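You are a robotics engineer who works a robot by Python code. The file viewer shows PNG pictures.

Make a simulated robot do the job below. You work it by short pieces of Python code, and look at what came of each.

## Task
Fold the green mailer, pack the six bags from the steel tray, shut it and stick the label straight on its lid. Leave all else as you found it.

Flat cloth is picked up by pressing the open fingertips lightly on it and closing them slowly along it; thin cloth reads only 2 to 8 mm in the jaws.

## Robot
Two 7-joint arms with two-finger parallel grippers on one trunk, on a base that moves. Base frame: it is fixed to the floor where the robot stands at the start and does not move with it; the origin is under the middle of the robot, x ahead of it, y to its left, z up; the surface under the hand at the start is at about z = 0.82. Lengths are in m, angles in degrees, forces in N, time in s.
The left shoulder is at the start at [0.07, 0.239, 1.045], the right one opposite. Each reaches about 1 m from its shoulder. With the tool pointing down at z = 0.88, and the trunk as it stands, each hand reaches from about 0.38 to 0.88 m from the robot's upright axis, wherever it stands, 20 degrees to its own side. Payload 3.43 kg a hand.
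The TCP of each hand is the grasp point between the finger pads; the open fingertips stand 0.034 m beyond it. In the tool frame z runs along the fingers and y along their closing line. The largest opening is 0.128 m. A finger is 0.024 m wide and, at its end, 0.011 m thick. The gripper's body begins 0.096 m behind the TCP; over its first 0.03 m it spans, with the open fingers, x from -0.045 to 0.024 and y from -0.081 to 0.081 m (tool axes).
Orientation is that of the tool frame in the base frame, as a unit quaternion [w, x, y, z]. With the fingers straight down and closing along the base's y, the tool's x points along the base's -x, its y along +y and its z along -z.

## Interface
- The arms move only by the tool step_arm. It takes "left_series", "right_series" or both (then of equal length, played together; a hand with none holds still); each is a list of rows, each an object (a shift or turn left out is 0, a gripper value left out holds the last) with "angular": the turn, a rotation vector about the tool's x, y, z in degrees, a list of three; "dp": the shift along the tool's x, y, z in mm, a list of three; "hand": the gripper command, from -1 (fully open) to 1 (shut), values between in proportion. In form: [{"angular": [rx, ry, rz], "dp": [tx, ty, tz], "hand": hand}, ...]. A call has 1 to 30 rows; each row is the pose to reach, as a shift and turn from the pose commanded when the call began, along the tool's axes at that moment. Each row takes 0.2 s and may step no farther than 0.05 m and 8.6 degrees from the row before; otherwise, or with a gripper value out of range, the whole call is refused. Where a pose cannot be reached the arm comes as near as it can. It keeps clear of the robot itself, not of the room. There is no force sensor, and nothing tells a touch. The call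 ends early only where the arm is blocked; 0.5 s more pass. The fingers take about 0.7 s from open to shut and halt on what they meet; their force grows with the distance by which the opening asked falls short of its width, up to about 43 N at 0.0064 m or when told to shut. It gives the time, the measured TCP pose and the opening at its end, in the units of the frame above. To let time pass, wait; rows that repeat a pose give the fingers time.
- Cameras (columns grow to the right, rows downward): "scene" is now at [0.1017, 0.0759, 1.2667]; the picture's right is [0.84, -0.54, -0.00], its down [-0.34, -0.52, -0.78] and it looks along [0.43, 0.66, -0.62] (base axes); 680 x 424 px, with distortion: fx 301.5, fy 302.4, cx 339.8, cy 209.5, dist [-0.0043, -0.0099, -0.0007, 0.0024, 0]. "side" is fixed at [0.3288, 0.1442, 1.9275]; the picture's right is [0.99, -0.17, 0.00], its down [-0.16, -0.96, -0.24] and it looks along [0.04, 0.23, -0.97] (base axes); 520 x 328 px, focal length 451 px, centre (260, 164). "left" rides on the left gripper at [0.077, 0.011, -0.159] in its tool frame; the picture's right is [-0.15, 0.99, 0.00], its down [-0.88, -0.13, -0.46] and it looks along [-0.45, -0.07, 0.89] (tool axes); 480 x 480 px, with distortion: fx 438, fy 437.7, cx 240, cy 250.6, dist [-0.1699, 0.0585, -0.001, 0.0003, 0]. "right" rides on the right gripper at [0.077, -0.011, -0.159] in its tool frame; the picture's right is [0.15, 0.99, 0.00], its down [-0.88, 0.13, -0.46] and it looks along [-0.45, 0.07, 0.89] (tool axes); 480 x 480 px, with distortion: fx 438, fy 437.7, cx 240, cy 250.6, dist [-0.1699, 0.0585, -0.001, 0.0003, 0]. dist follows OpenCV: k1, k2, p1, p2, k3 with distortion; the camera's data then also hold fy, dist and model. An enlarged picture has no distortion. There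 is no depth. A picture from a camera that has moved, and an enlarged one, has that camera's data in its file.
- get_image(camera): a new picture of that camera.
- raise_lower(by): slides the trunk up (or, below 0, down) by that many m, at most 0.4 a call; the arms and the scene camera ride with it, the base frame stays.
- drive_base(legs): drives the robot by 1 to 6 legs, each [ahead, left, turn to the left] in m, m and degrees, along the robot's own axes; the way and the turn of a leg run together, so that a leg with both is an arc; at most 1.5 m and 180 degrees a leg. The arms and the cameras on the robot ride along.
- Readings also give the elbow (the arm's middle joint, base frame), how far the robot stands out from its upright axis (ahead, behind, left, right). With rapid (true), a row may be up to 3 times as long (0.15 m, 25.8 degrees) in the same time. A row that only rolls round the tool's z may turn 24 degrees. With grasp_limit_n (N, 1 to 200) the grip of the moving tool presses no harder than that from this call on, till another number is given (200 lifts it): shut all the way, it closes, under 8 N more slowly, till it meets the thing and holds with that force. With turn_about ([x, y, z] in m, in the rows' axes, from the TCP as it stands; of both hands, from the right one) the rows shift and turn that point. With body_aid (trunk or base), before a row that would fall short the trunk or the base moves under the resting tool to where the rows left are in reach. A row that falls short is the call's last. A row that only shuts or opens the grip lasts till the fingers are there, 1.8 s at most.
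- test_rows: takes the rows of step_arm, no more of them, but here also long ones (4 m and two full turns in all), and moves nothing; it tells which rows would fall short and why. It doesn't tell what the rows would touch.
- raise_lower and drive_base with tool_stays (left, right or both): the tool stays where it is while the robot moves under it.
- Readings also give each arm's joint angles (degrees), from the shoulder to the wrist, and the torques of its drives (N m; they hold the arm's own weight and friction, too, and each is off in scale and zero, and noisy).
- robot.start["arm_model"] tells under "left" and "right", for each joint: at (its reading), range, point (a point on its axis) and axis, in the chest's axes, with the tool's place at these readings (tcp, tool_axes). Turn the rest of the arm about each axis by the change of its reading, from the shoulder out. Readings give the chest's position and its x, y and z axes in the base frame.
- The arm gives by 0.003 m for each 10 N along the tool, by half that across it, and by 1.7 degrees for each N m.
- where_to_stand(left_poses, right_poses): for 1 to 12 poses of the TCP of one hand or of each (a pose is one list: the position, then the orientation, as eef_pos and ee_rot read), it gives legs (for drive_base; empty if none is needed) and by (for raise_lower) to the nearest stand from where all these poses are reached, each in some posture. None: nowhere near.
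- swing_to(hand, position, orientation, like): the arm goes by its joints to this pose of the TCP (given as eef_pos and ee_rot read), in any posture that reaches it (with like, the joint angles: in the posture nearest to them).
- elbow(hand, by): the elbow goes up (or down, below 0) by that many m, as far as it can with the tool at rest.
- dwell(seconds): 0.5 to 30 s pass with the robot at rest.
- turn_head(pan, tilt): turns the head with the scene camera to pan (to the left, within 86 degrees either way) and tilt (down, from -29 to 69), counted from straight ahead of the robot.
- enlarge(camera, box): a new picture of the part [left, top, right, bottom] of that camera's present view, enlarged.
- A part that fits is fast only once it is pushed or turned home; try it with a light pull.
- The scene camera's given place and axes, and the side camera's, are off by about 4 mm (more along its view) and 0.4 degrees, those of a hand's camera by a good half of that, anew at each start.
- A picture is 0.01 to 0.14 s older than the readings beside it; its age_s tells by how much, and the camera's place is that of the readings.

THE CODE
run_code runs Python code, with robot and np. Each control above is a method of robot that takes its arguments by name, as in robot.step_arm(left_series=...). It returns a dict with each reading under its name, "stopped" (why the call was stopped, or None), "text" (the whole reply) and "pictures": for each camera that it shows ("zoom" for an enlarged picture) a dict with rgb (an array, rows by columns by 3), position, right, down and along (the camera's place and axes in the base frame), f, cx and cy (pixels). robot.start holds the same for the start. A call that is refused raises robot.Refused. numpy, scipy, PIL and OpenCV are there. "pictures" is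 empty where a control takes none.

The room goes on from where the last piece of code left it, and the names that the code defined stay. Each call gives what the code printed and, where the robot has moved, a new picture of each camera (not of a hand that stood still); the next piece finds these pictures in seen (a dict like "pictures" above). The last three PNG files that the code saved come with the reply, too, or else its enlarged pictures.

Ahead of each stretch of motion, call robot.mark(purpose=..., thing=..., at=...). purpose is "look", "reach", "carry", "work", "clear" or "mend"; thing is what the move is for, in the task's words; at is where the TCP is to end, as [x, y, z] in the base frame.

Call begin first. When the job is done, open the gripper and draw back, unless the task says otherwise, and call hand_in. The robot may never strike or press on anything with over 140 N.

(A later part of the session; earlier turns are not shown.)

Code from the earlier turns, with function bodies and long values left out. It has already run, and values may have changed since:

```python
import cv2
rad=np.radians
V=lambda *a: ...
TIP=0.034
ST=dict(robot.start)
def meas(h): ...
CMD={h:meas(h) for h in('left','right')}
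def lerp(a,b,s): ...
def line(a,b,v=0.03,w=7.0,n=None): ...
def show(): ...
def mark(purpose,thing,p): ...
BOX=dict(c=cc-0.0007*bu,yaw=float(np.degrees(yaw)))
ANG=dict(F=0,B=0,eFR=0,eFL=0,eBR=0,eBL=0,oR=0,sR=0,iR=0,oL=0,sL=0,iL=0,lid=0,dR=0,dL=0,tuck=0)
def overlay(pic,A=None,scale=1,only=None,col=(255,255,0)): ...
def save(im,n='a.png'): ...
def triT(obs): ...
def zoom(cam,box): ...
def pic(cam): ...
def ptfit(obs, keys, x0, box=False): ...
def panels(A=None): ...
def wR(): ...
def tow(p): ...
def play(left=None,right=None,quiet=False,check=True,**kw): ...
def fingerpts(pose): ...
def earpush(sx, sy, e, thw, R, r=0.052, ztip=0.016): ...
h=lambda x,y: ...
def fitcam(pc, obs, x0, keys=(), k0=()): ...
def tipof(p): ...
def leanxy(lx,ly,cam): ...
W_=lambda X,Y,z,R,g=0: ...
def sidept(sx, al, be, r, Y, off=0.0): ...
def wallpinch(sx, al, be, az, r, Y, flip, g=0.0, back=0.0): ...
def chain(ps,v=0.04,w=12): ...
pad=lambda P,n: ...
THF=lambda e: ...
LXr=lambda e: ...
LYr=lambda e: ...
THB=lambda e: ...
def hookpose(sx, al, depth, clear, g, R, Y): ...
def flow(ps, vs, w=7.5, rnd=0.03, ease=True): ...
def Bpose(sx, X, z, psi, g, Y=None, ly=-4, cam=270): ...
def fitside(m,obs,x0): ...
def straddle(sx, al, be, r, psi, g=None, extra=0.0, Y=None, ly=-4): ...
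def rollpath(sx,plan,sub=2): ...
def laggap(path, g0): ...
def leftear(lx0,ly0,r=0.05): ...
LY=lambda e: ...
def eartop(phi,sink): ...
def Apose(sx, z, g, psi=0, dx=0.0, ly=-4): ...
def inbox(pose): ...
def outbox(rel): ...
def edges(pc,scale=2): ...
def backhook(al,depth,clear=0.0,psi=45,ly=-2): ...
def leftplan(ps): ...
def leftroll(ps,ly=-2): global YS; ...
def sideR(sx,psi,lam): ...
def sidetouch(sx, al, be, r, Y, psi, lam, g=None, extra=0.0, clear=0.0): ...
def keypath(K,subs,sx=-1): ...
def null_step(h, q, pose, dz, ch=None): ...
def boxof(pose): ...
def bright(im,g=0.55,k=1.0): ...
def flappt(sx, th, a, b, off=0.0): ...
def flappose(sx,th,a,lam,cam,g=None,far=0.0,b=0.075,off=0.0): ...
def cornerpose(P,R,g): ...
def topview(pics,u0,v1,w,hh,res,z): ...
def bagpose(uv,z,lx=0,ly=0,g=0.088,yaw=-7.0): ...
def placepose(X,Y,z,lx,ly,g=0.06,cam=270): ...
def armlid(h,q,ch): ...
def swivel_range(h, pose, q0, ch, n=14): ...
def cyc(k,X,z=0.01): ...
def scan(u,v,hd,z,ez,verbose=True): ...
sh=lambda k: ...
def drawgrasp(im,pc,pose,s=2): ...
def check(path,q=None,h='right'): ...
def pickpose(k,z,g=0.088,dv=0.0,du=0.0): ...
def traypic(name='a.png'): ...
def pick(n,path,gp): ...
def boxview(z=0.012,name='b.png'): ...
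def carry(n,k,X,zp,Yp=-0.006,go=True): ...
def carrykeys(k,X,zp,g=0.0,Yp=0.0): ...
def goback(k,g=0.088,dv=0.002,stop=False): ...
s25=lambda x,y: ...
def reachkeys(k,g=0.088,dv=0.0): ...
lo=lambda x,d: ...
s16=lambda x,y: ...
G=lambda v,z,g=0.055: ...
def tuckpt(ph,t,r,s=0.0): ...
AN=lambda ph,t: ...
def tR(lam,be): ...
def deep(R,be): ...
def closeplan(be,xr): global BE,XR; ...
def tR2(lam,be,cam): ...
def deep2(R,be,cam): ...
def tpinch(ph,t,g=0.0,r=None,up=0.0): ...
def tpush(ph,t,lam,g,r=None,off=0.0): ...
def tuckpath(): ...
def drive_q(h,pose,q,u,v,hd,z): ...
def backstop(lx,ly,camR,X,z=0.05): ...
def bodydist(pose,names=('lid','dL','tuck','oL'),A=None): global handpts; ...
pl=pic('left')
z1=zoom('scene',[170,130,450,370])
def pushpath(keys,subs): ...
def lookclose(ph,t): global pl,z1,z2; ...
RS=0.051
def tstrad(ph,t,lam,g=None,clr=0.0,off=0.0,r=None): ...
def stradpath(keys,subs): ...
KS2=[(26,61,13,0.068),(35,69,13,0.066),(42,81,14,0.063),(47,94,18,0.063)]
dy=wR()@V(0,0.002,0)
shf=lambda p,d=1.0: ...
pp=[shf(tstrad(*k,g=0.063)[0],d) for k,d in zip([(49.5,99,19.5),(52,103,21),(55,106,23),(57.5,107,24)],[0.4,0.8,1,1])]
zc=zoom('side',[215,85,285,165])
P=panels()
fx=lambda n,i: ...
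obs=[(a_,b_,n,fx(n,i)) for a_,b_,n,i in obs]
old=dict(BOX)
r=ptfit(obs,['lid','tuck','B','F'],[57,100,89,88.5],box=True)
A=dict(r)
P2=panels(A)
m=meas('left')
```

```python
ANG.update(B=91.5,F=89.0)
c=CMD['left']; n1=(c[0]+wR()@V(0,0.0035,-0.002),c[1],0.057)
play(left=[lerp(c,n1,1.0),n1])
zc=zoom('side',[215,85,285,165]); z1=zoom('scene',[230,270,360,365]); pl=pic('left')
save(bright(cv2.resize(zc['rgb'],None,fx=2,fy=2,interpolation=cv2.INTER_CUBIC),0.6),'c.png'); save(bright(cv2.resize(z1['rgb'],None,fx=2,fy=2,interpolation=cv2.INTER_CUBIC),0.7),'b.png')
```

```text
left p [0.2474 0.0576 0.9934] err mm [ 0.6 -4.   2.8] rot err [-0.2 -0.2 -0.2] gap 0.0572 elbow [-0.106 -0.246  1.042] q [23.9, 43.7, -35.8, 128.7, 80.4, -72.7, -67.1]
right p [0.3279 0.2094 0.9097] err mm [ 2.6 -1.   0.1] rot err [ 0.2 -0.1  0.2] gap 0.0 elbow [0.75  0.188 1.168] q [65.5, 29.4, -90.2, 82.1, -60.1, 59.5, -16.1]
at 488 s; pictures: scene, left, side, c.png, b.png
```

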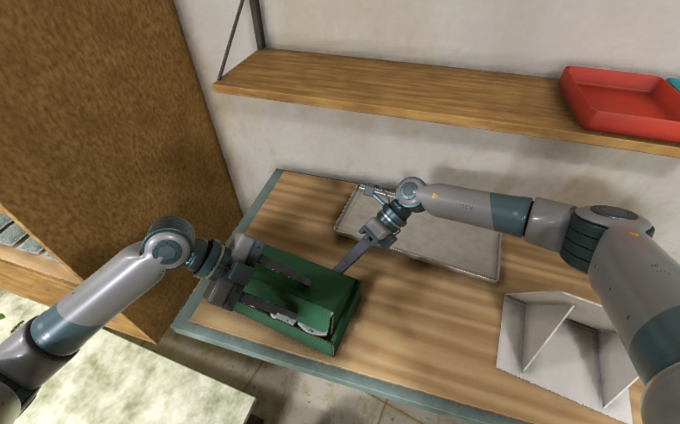

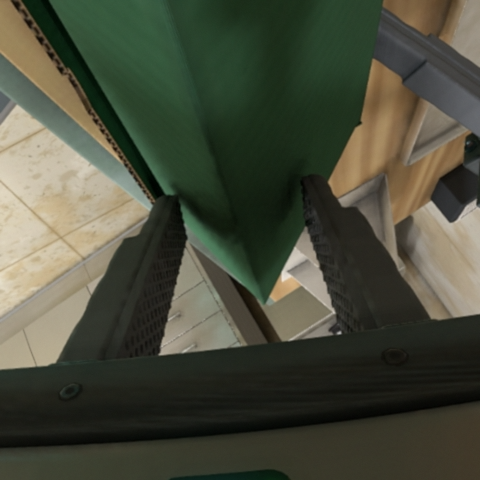

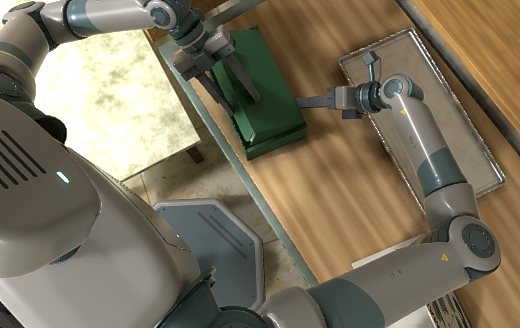

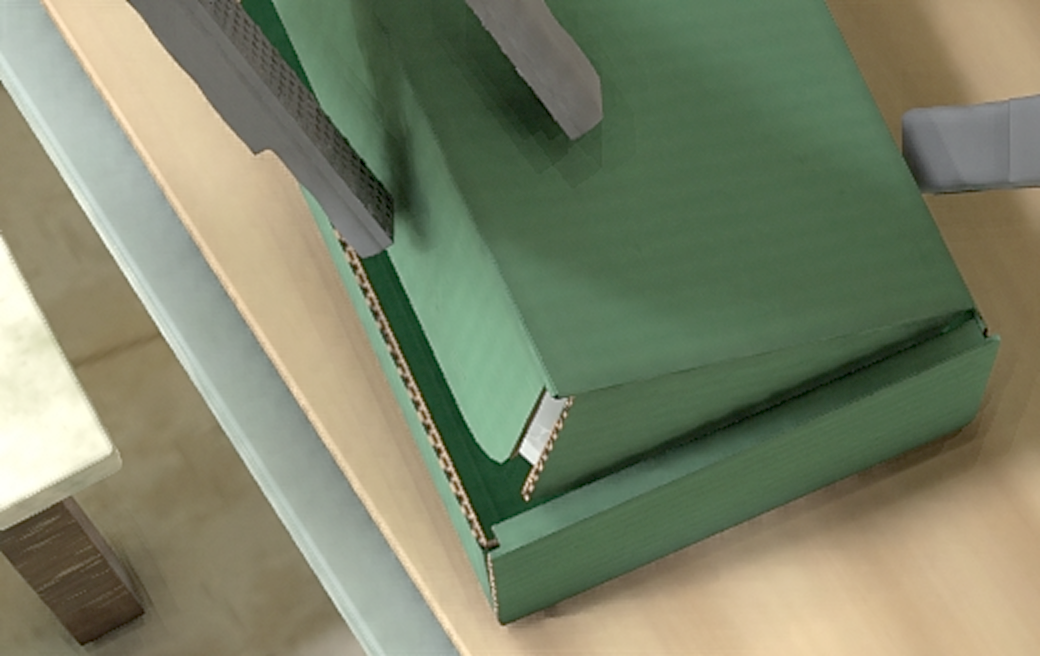

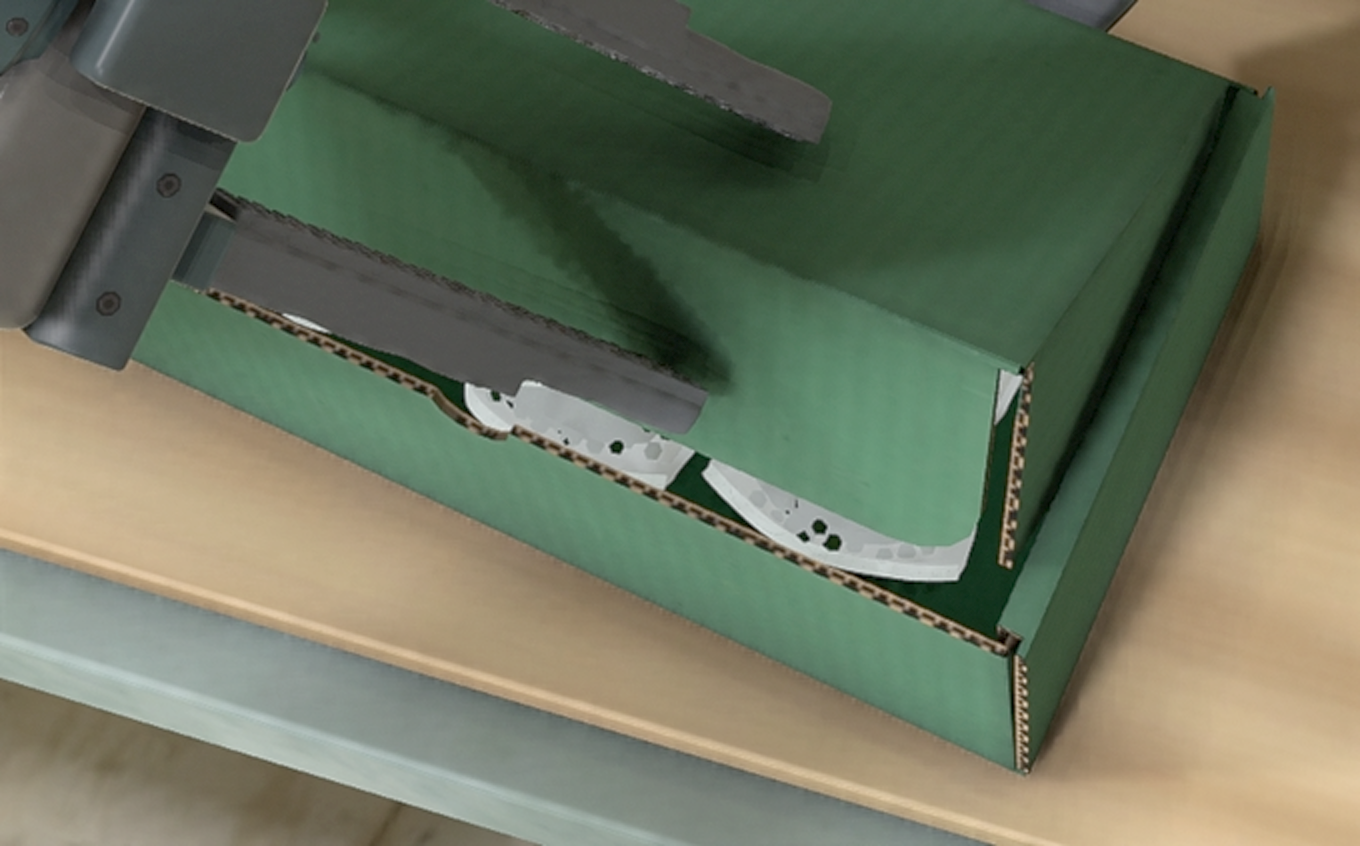

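```python
import inspect
lookclose(58.5,109); show(); print(RS, TIP)
```

```text
left p [0.2474 0.0576 0.9934] err mm [ 0.6 -4.   2.8] rot err [-0.2 -0.2 -0.2] gap 0.0572 elbow [-0.106 -0.246  1.042] q [23.9, 43.7, -35.8, 128.7, 80.4, -72.7, -67.1]
right p [0.3279 0.2094 0.9097] err mm [ 2.6 -1.   0.1] rot err [ 0.2 -0.1  0.2] gap 0.0 elbow [0.75  0.188 1.168] q [65.5, 29.4, -90.2, 82.1, -60.1, 59.5, -16.1]
0.051 0.034
at 488 s; pictures: a.png, b.png, c.png
```

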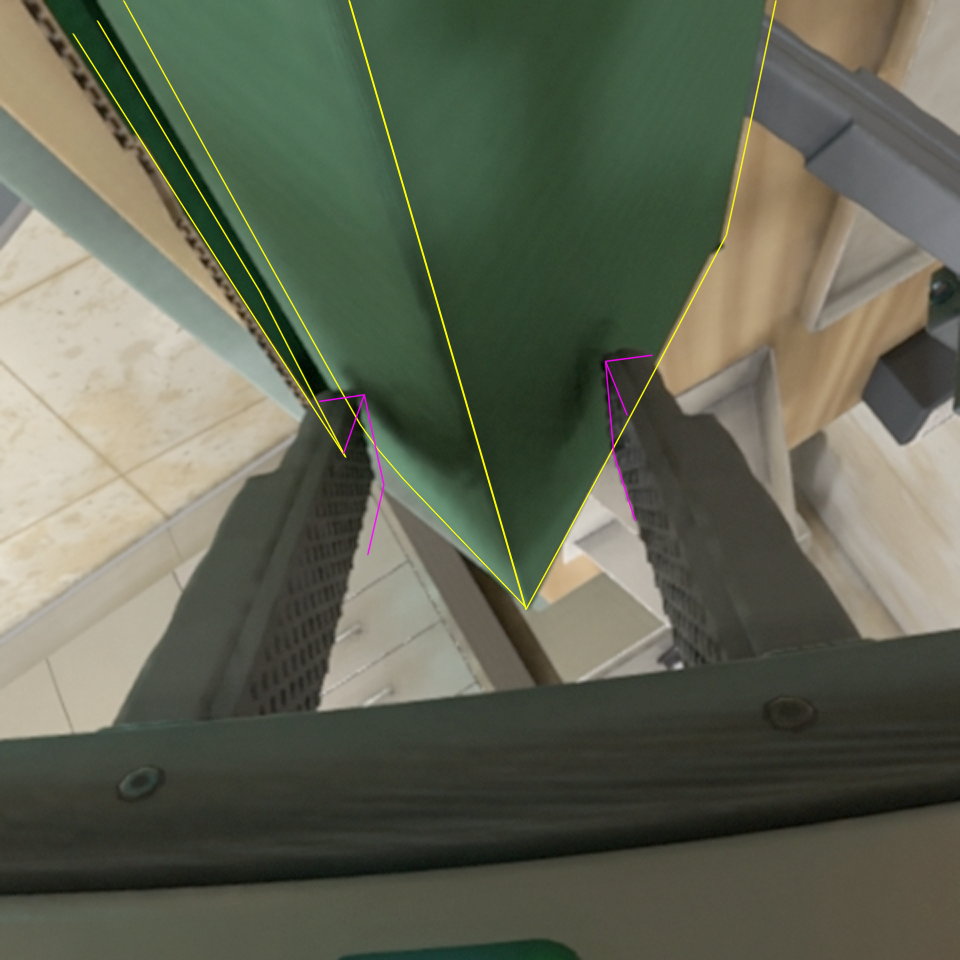

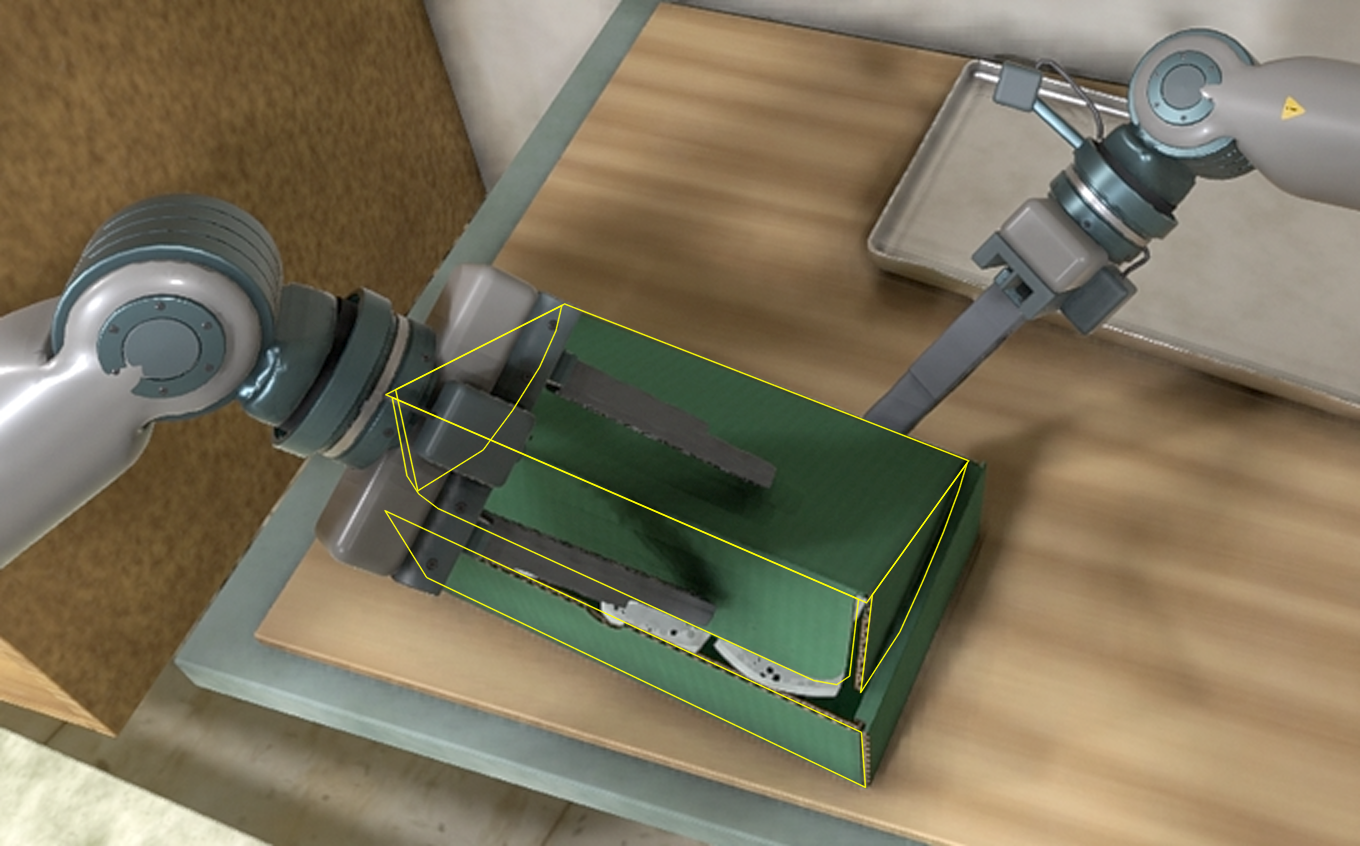

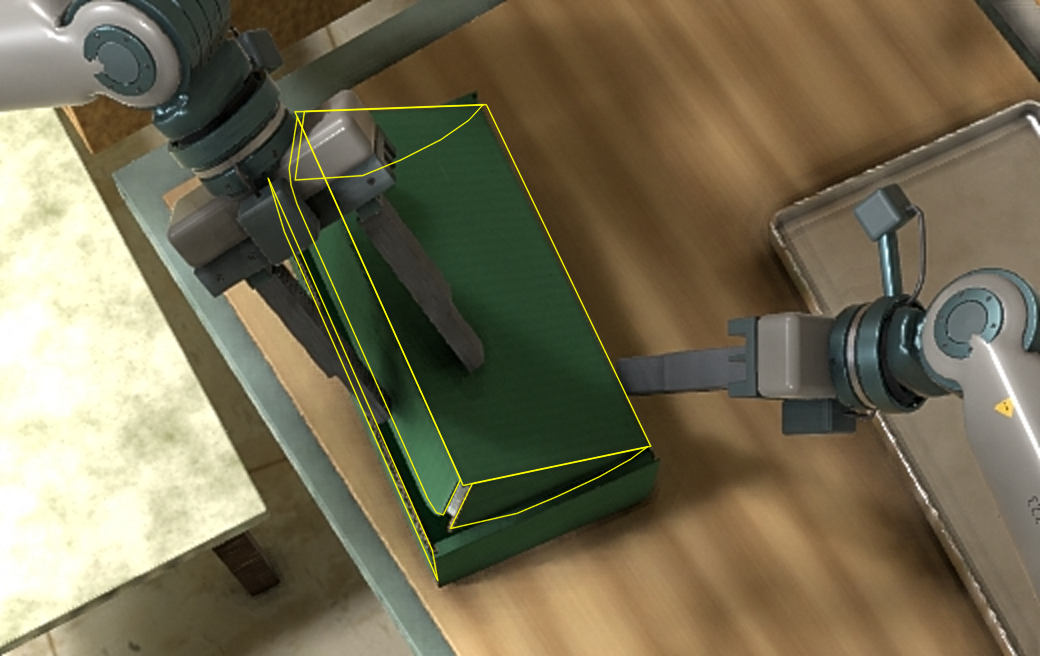

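```python
def tips(p):
    t,R,g=p; o=[]
    for s in(1,-1):
        o.append(np.array([tow(t+R@V(x,s*(g/2+d),TIP)) for x in(-.012,.012) for d in(0,.011)]))
    return o
print('cmd');
for a in tips(CMD['left']): print(a.round(4))
print('meas')
for a in tips(meas('left')): print(a.round(4))
for ph,t in[(58.5,109),(62,107),(65,105.5),(67,104.5),(69,103)]:
    p,g,s=tstrad(ph,t,24); print(ph,t,'edge',tuckpt(ph,t,0.074).round(4),'TCP',tow(p[0]).round(4),'gap',round(g,4),'s',round(s,3),'low',min(a[:,2].min() for a in tips(p)).round(4))
print(tow(CMD['left'][0]),CMD['left'][2],tow(meas('left')[0]))
```

```text
cmd
[[ 0.068  -0.0165  0.1515]
 [ 0.068  -0.0065  0.1559]
 [ 0.0502 -0.0099  0.1368]
 [ 0.0502  0.0001  0.1413]]
[[ 0.0679 -0.0686  0.1283]
 [ 0.0679 -0.0786  0.1238]
 [ 0.0501 -0.062   0.1136]
 [ 0.05   -0.0721  0.1091]]
meas
[[ 0.0694 -0.0204  0.1543]
 [ 0.0694 -0.0103  0.1587]
 [ 0.0516 -0.0138  0.1395]
 [ 0.0517 -0.0037  0.144 ]]
[[ 0.0692 -0.0727  0.1312]
 [ 0.0691 -0.0828  0.1268]
 [ 0.0514 -0.0661  0.1164]
 [ 0.0514 -0.0762  0.112 ]]
58.5 109 edge [ 0.     -0.0704  0.0892] TCP [ 0.0374 -0.0524  0.1542] gap 0.0609 s 0.05 low 0.1069
62 107 edge [ 0.     -0.0732  0.0806] TCP [ 0.0374 -0.0542  0.1464] gap 0.0644 s 0.053 low 0.0984
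65 105.5 edge [ 0.     -0.0749  0.0731] TCP [ 0.0374 -0.055   0.1396] gap 0.0676 s 0.057 low 0.0909
67 104.5 edge [ 0.     -0.0758  0.068 ] TCP [ 0.0374 -0.0552  0.135 ] gap 0.0701 s 0.059 low 0.0858
69 103 edge [ 0.     -0.0772  0.0629] TCP [ 0.0374 -0.0555  0.1305] gap 0.0729 s 0.062 low 0.0808
[ 0.0363 -0.0495  0.1556] 0.057 [ 0.0375 -0.0533  0.1584]
at 488 s; pictures: none, as the robot has not moved
```

```python
a=CMD['left']; b=(a[0]+wR()@V(0,-0.001,-0.020),a[1],a[2])
path=line(a,b,n=4)
check(path,h='left')
mark('work','lid of the green mailer (tuck it in)',b[0])
play(left=path)
for x in tips(meas('left')): print(x.round(4))
lookclose(67,108)
```

```text
4 rows; ik 0.0 margins [ 88.  66. 110.  17.  84.  43. 102.] {'shelf': 0.248, 'stand': 0.424, 'unit': 0.217} arm-lid 0.061 panels {'F': (0.011, 3), 'tuck': (-0.001, 0)} other hand 0.106 elbow end [-0.101 -0.254  1.036]
left p [0.247  0.057  0.9718] err mm [ 0.4 -3.6  1.2] rot err [ 0.2 -0.4 -0.5] gap 0.0577 elbow [-0.099 -0.259  1.033] q [21.2, 43.1, -35.5, 127.2, 78.8, -71.6, -70.3]
right p [0.3279 0.2094 0.9096] err mm [ 2.6 -1.   0. ] rot err [ 0.2 -0.1  0.2] gap 0.0 elbow [0.752 0.189 1.166] q [65.4, 29.3, -90.2, 81.9, -60.0, 59.5, -16.2]
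[[ 0.0693 -0.021   0.1331]
 [ 0.0694 -0.0109  0.1377]
 [ 0.0516 -0.0142  0.1184]
 [ 0.0517 -0.0041  0.1229]]
[[ 0.0689 -0.0736  0.1095]
 [ 0.0688 -0.0836  0.1049]
 [ 0.0512 -0.0668  0.0947]
 [ 0.0511 -0.0768  0.0902]]
at 489 s; pictures: scene, left, side, a.png, b.png, c.png
```

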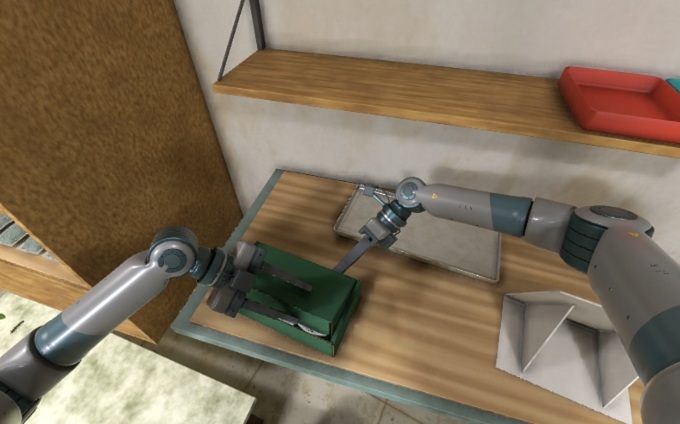

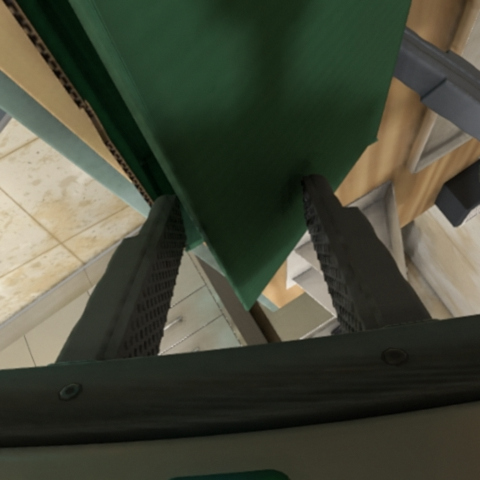

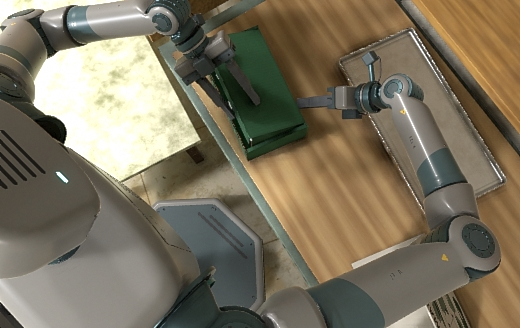

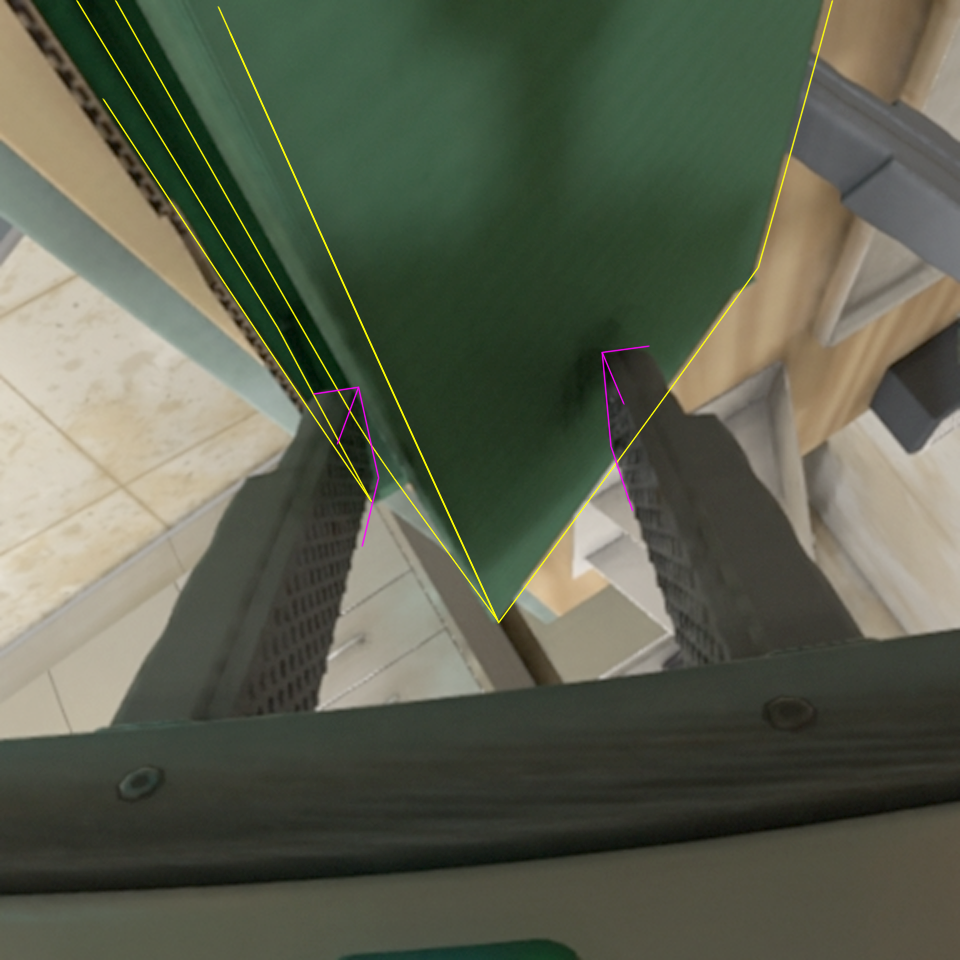

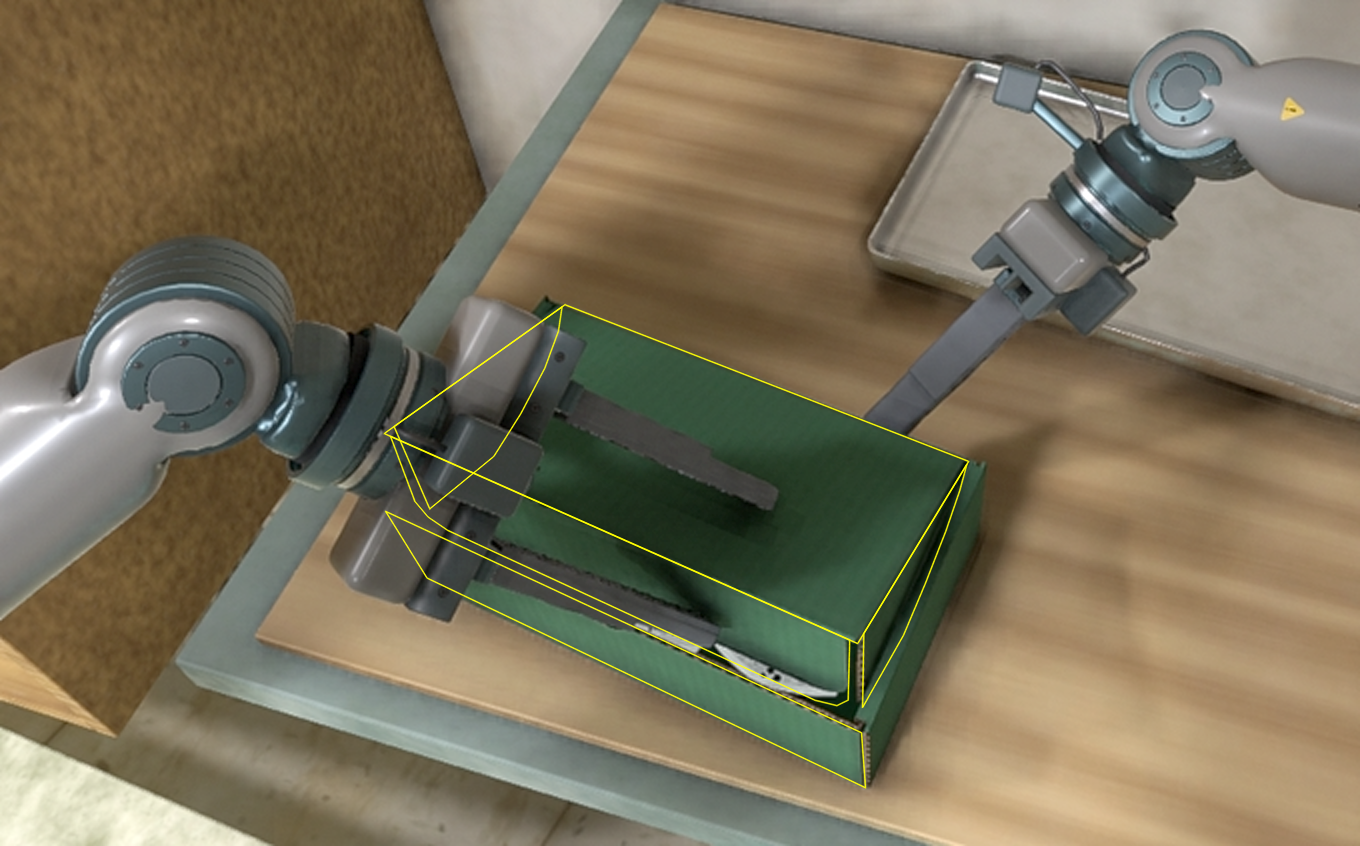

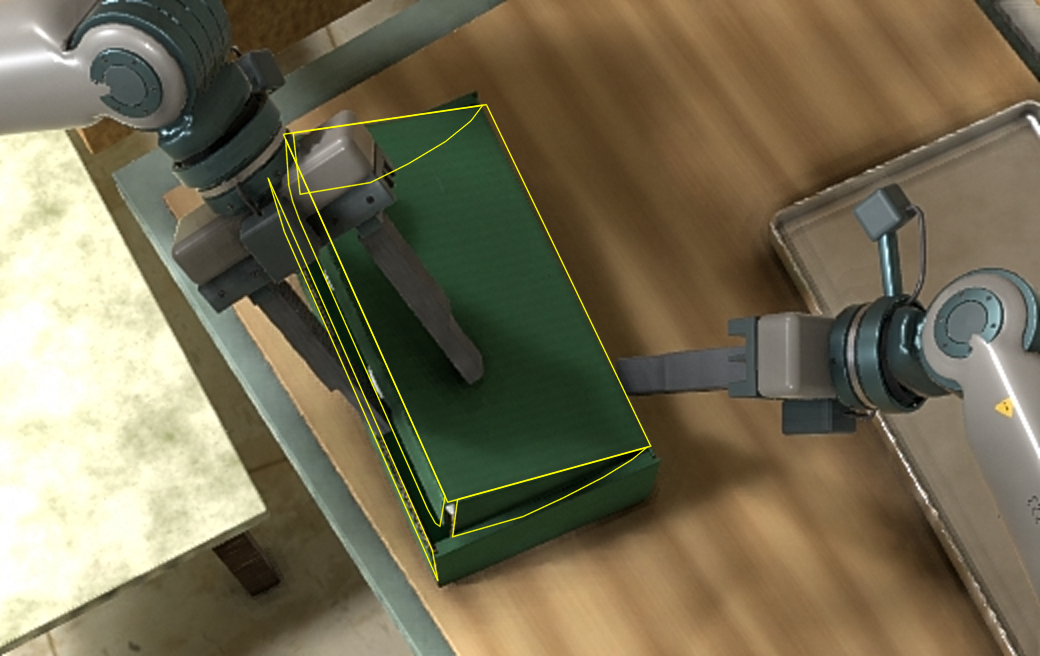

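```python
a=CMD['left']; R=a[1]; e=V(0,np.cos(rad(24)),np.sin(rad(24)))
H=V(0,0.079,0.081); Pm=V(0,-0.0142,0.1184)
s=np.linalg.norm(Pm-H); a0=np.arctan2(Pm[2]-H[2],H[1]-Pm[1]); print(s,np.degrees(a0))
def far(dz,g):
    z=Pm[2]-dz; aa=np.arcsin(max(0,(z-H[2]))/s); P=V(0,H[1]-s*np.cos(aa),z)
    return (a[0]+wR()@(P-Pm-e*(g-0.057)/2),R,g)
path=[far(0.001,0.068),far(0.003,0.079),far(0.008,0.09),far(0.015,0.09),far(0.022,0.09),far(0.028,0.09),far(0.032,0.09),far(0.034,0.09)]
path=laggap(path,0.057)
for p in path: print(round(p[2],3),tips(p)[0][2].round(4),tips(p)[1][2].round(4))
check(path,h='left')
mark('work','lid of the green mailer (press it shut)',path[-1][0])
play(left=path)
for x in tips(meas('left')): print(x.round(4))
lookclose(89,90)
```

```text
0.10042410069301094 21.8649772629838
0.057 [ 0.0502 -0.0164  0.1135] [ 0.0501 -0.0684  0.0904]
0.068 [ 0.0502 -0.0171  0.1115] [ 0.05   -0.0792  0.0839]
0.079 [ 0.0502 -0.0188  0.1065] [ 0.05   -0.091   0.0744]
0.09 [ 0.0502 -0.0156  0.1018] [ 0.05   -0.0979  0.0652]
0.09 [ 0.0502 -0.017   0.0948] [ 0.05   -0.0992  0.0582]
0.09 [ 0.0502 -0.0177  0.0888] [ 0.05   -0.0999  0.0522]
0.09 [ 0.0502 -0.018   0.0848] [ 0.05   -0.1002  0.0482]
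0.09 [ 0.0502 -0.0181  0.0828] [ 0.05   -0.1003  0.0462]
0.09 [ 0.0502 -0.0181  0.0828] [ 0.05   -0.1003  0.0462]
9 rows; ik 0.0 margins [ 81.  66. 111.  17.  85.  44.  96.] {'shelf': 0.262, 'stand': 0.427, 'unit': 0.227} arm-lid 0.066 panels {'F': (0.003, 1), 'tuck': (0.011, 0)} other hand 0.098 elbow end [-0.097 -0.29   1.029]
left p [0.2425 0.0363 0.9313] err mm [-0.6 -2.3  1.4] rot err [ 0.1 -0.3  0. ] gap 0.09 elbow [-0.103 -0.294  1.03 ] q [15.3, 44.7, -36.2, 126.1, 76.7, -67.1, -74.9]
right p [0.3276 0.2091 0.9092] err mm [ 2.3 -1.3 -0.4] rot err [0.1 0.  0.2] gap 0.0 elbow [0.752 0.189 1.166] q [65.4, 29.3, -90.2, 82.0, -60.1, 59.4, -16.1]
[[ 0.0678 -0.0271  0.0991]
 [ 0.0678 -0.017   0.1036]
 [ 0.05   -0.0205  0.0844]
 [ 0.05   -0.0104  0.0889]]
[[ 0.0678 -0.1092  0.0623]
 [ 0.0678 -0.1192  0.0578]
 [ 0.0501 -0.1026  0.0476]
 [ 0.0501 -0.1126  0.0431]]
at 491 s; pictures: scene, left, side, a.png, b.png, c.png
```

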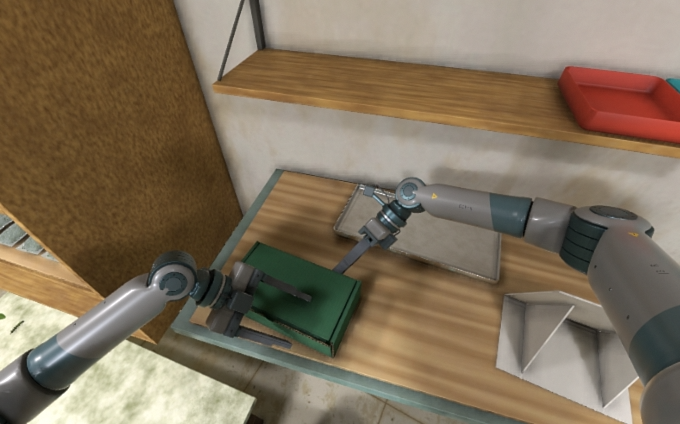

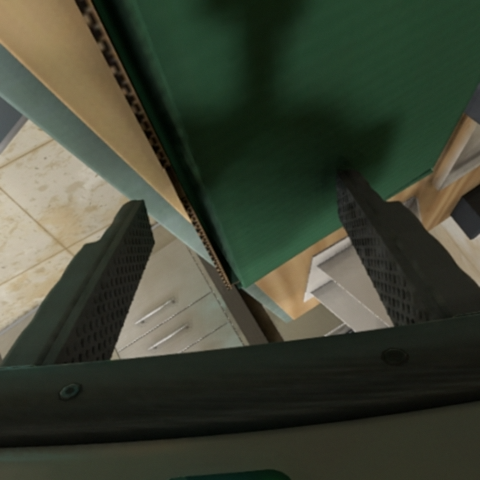

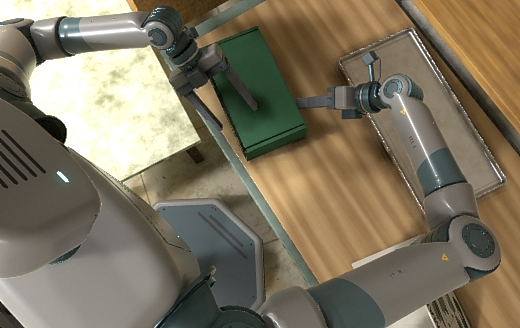

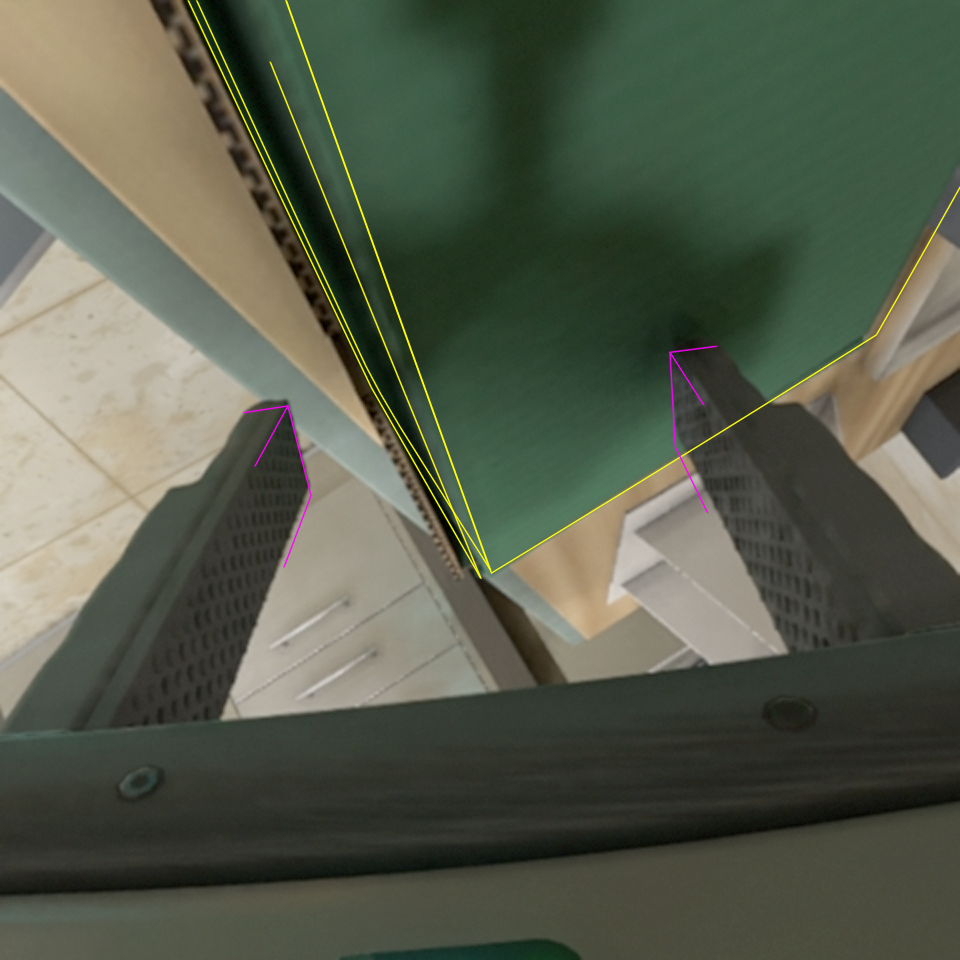

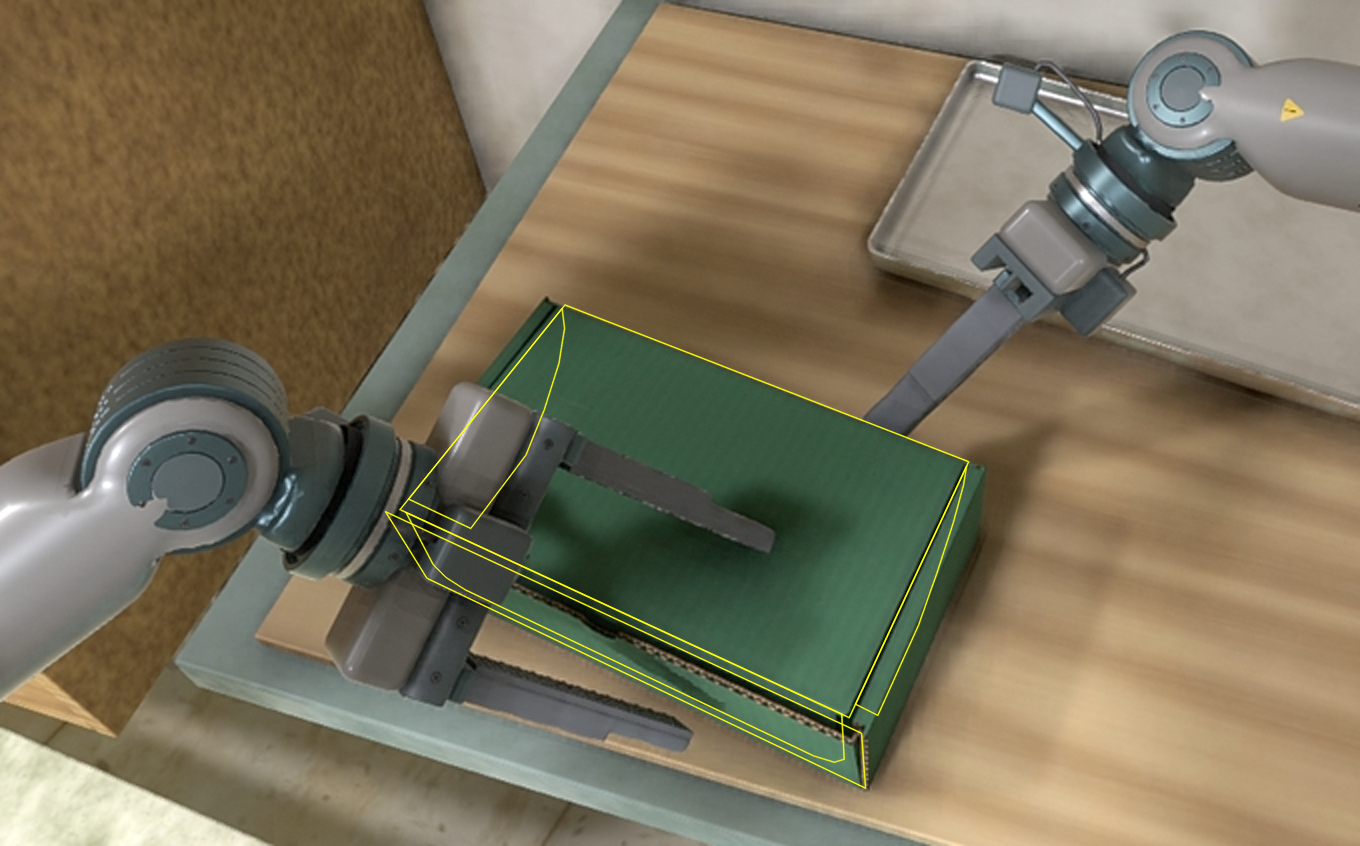

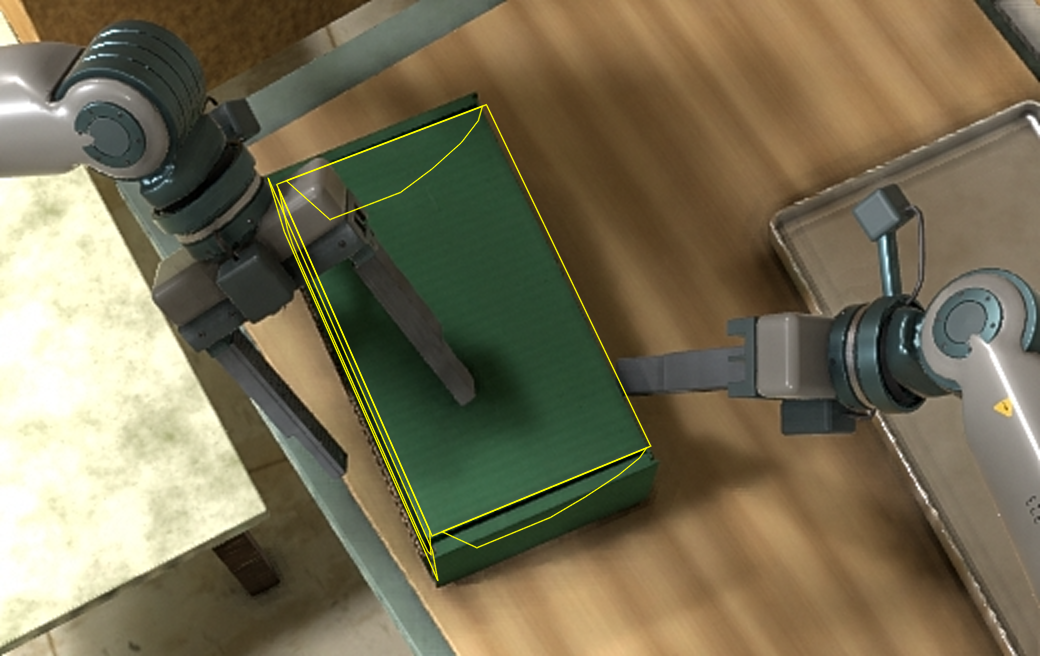

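```python
z1=zoom('scene',[295,300,375,370]); z2=zoom('side',[225,115,295,170]); z3=zoom('left',[150,200,300,330])
save(bright(z1['rgb'],0.7),'a.png'); save(bright(z2['rgb'],0.7),'b.png'); save(bright(z3['rgb'],0.7),'c.png'); print(z1['rgb'].shape,z2['rgb'].shape,z3['rgb'].shape); print(ST['left_joint torques'] if 'left_joint torques' in ST else [k for k in ST])
```

```text
(423, 680, 3) (328, 520, 3) (480, 480, 3)
[11.58, 7.47, 5.33, 3.6, 0.09, 0.25, 0.33]
at 491 s; pictures: a.png, b.png, c.png
```

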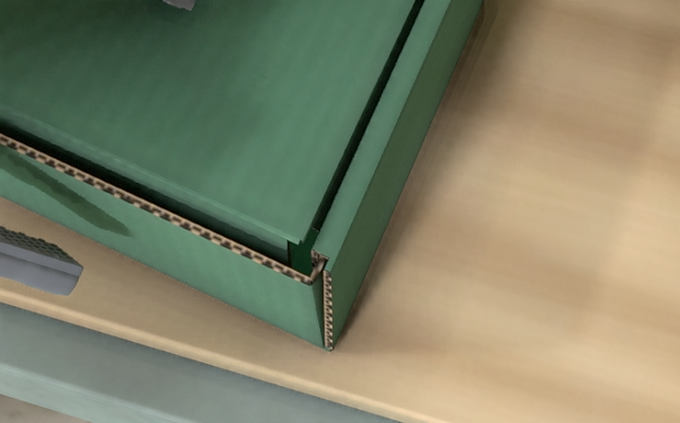

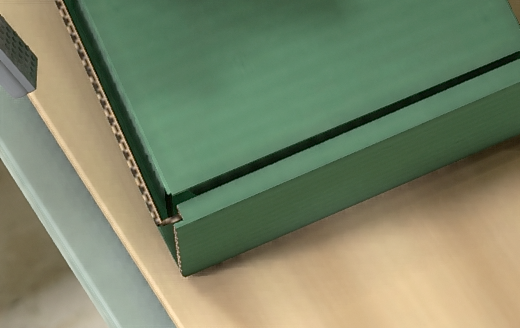

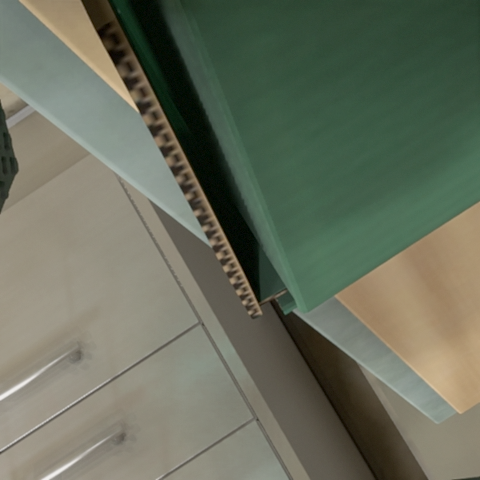

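```python
keep=dict(BOX)
obs=[(z1,(311,279),'F',3),(z2,(163,222),'F',3),(z3,(255,315),'F',3),(z1,(302,243),'lid',3),(z2,(165,196),'lid',3),(z3,(299,311),'lid',3)]
ptfit(obs,['F','lid'],[85,88])
for n,o in(('F',obs[:3]),('lid',obs[3:])):
    X,e=triT([(p,uv) for p,uv,_,_ in o]); print(n,tow(X).round(4),e)
X,e=triT([(z1,(328,270)),(z2,(176,228))]); print('side top',tow(X).round(4),e)
X,e=triT([(z1,(330,349)),(z2,(184,276))]); print('side bottom',tow(X).round(4),e)
save(bright(overlay(z1,{'lid':88,'tuck':88,'F':85},scale=2,only=['lid','F','oL','oR','iL','eFL']),0.7),'a.png')
```

```text
{'F': np.float64(85.0), 'lid': np.float64(87.6)} [] res [ 1.6 -0.6 -0.4 -1.5  0.   0.4  0.9  0.1  2.8  1.  -0.  -0.1 -0.1  4.2  0.5  0.   1.5 -0.5]
F [ 0.1413 -0.0856  0.078 ] [0.0017 0.0015 0.0007]
lid [ 0.1341 -0.0792  0.0842] [0.0019 0.0023 0.0006]
side top [ 0.1459 -0.0815  0.0805] [0.0019 0.0019]
side bottom [ 0.1445 -0.0799 -0.0041] [0.002 0.002]
at 491 s; pictures: a.png
```

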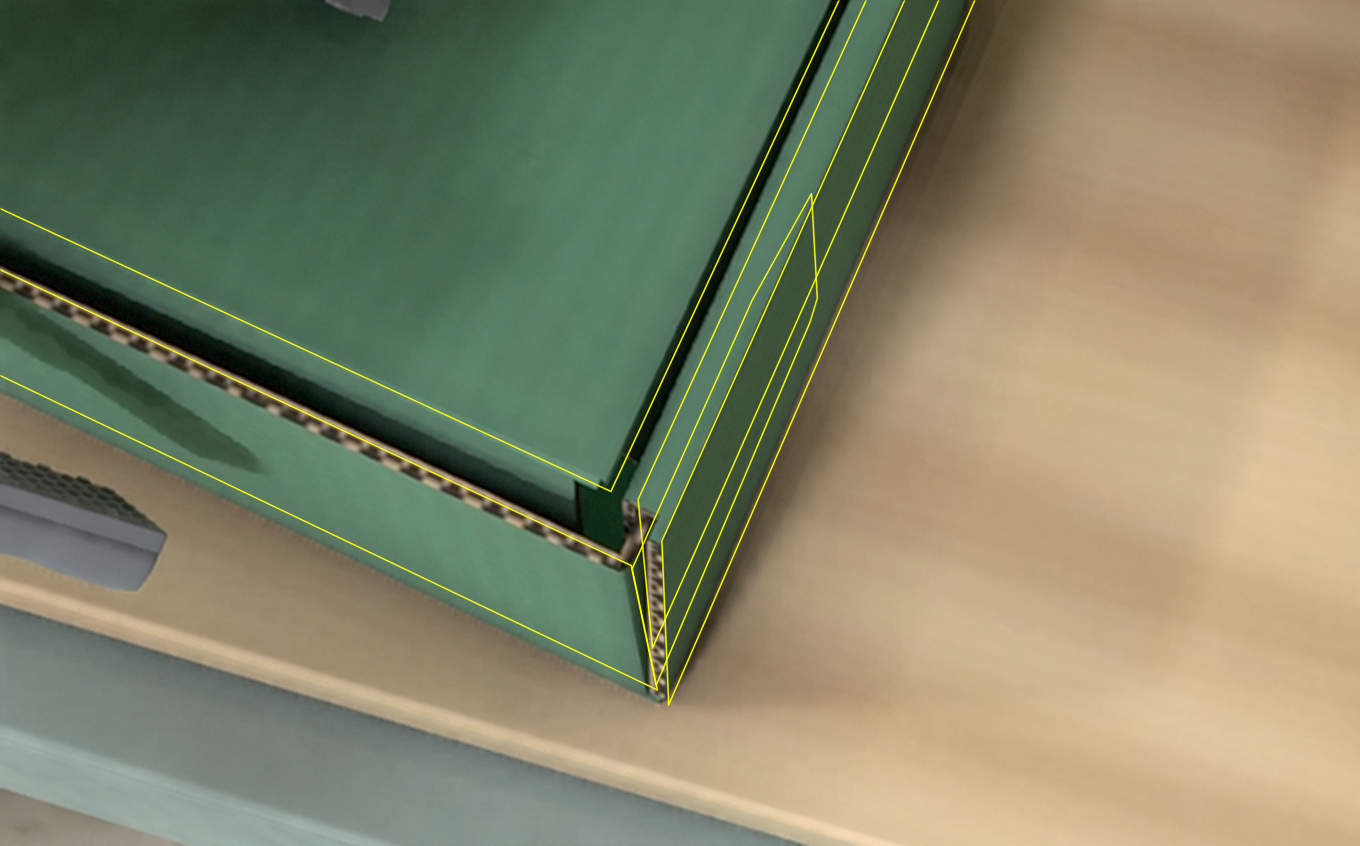

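```python
BOX.update(keep)
a=CMD['left']; R=a[1]
def far2(dz,g): return (a[0]+wR()@(V(0,0,-dz)-e*(g-0.09)/2),R,g)
e=V(0,np.cos(rad(24)),np.sin(rad(24)))
path=laggap([far2(0.002,0.078),far2(0.004,0.069),far2(0.0055,0.064)],0.09)
for p in path: print(round(p[2],3),tips(p)[0][2].round(4),tips(p)[1][2].round(4))
mark('work','lid and front wall of the green mailer (press home)',path[-1][0])
play(left=path)
for x in tips(meas('left')): print(x.round(4))
print(ST['left_joint torques'])
def corner():
    global z1,z2,z3
    z1=zoom('scene',[295,300,375,370]); z2=zoom('side',[225,115,295,170]); z3=zoom('left',[150,200,300,330])
    save(bright(z1['rgb'],0.7),'a.png'); save(bright(z2['rgb'],0.7),'b.png'); save(bright(z3['rgb'],0.7),'c.png')
corner()
```

```text
0.09 [ 0.0502 -0.0126  0.0832] [ 0.05   -0.0948  0.0466]
0.078 [ 0.0502 -0.014   0.0806] [ 0.05   -0.0853  0.0489]
0.069 [ 0.0502 -0.0158  0.0783] [ 0.05   -0.0789  0.0502]
0.064 [ 0.0502 -0.0181  0.0773] [ 0.05   -0.0766  0.0513]
left p [0.2453 0.045  0.932 ] err mm [ 0.3 -5.4  2.3] rot err [-0.2 -0.1 -0.4] gap 0.0652 elbow [-0.097 -0.281  1.027] q [17.1, 43.6, -36.9, 124.6, 76.9, -68.3, -74.9]
right p [0.3279 0.2097 0.9093] err mm [ 2.6 -0.7 -0.3] rot err [ 0.3 -0.2  0.3] gap 0.0 elbow [0.752 0.189 1.166] q [65.4, 29.3, -90.2, 82.0, -60.2, 59.4, -16.1]
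[[ 0.0694 -0.0296  0.0945]
 [ 0.0695 -0.0195  0.0989]
 [ 0.0517 -0.0229  0.0797]
 [ 0.0518 -0.0129  0.0842]]
[[ 0.069  -0.0892  0.0681]
 [ 0.0689 -0.0993  0.0637]
 [ 0.0512 -0.0826  0.0534]
 [ 0.0511 -0.0927  0.049 ]]
[14.36, 7.42, 6.34, 2.34, -0.81, 1.15, 0.14]
at 493 s; pictures: scene, left, side, a.png, b.png, c.png
```

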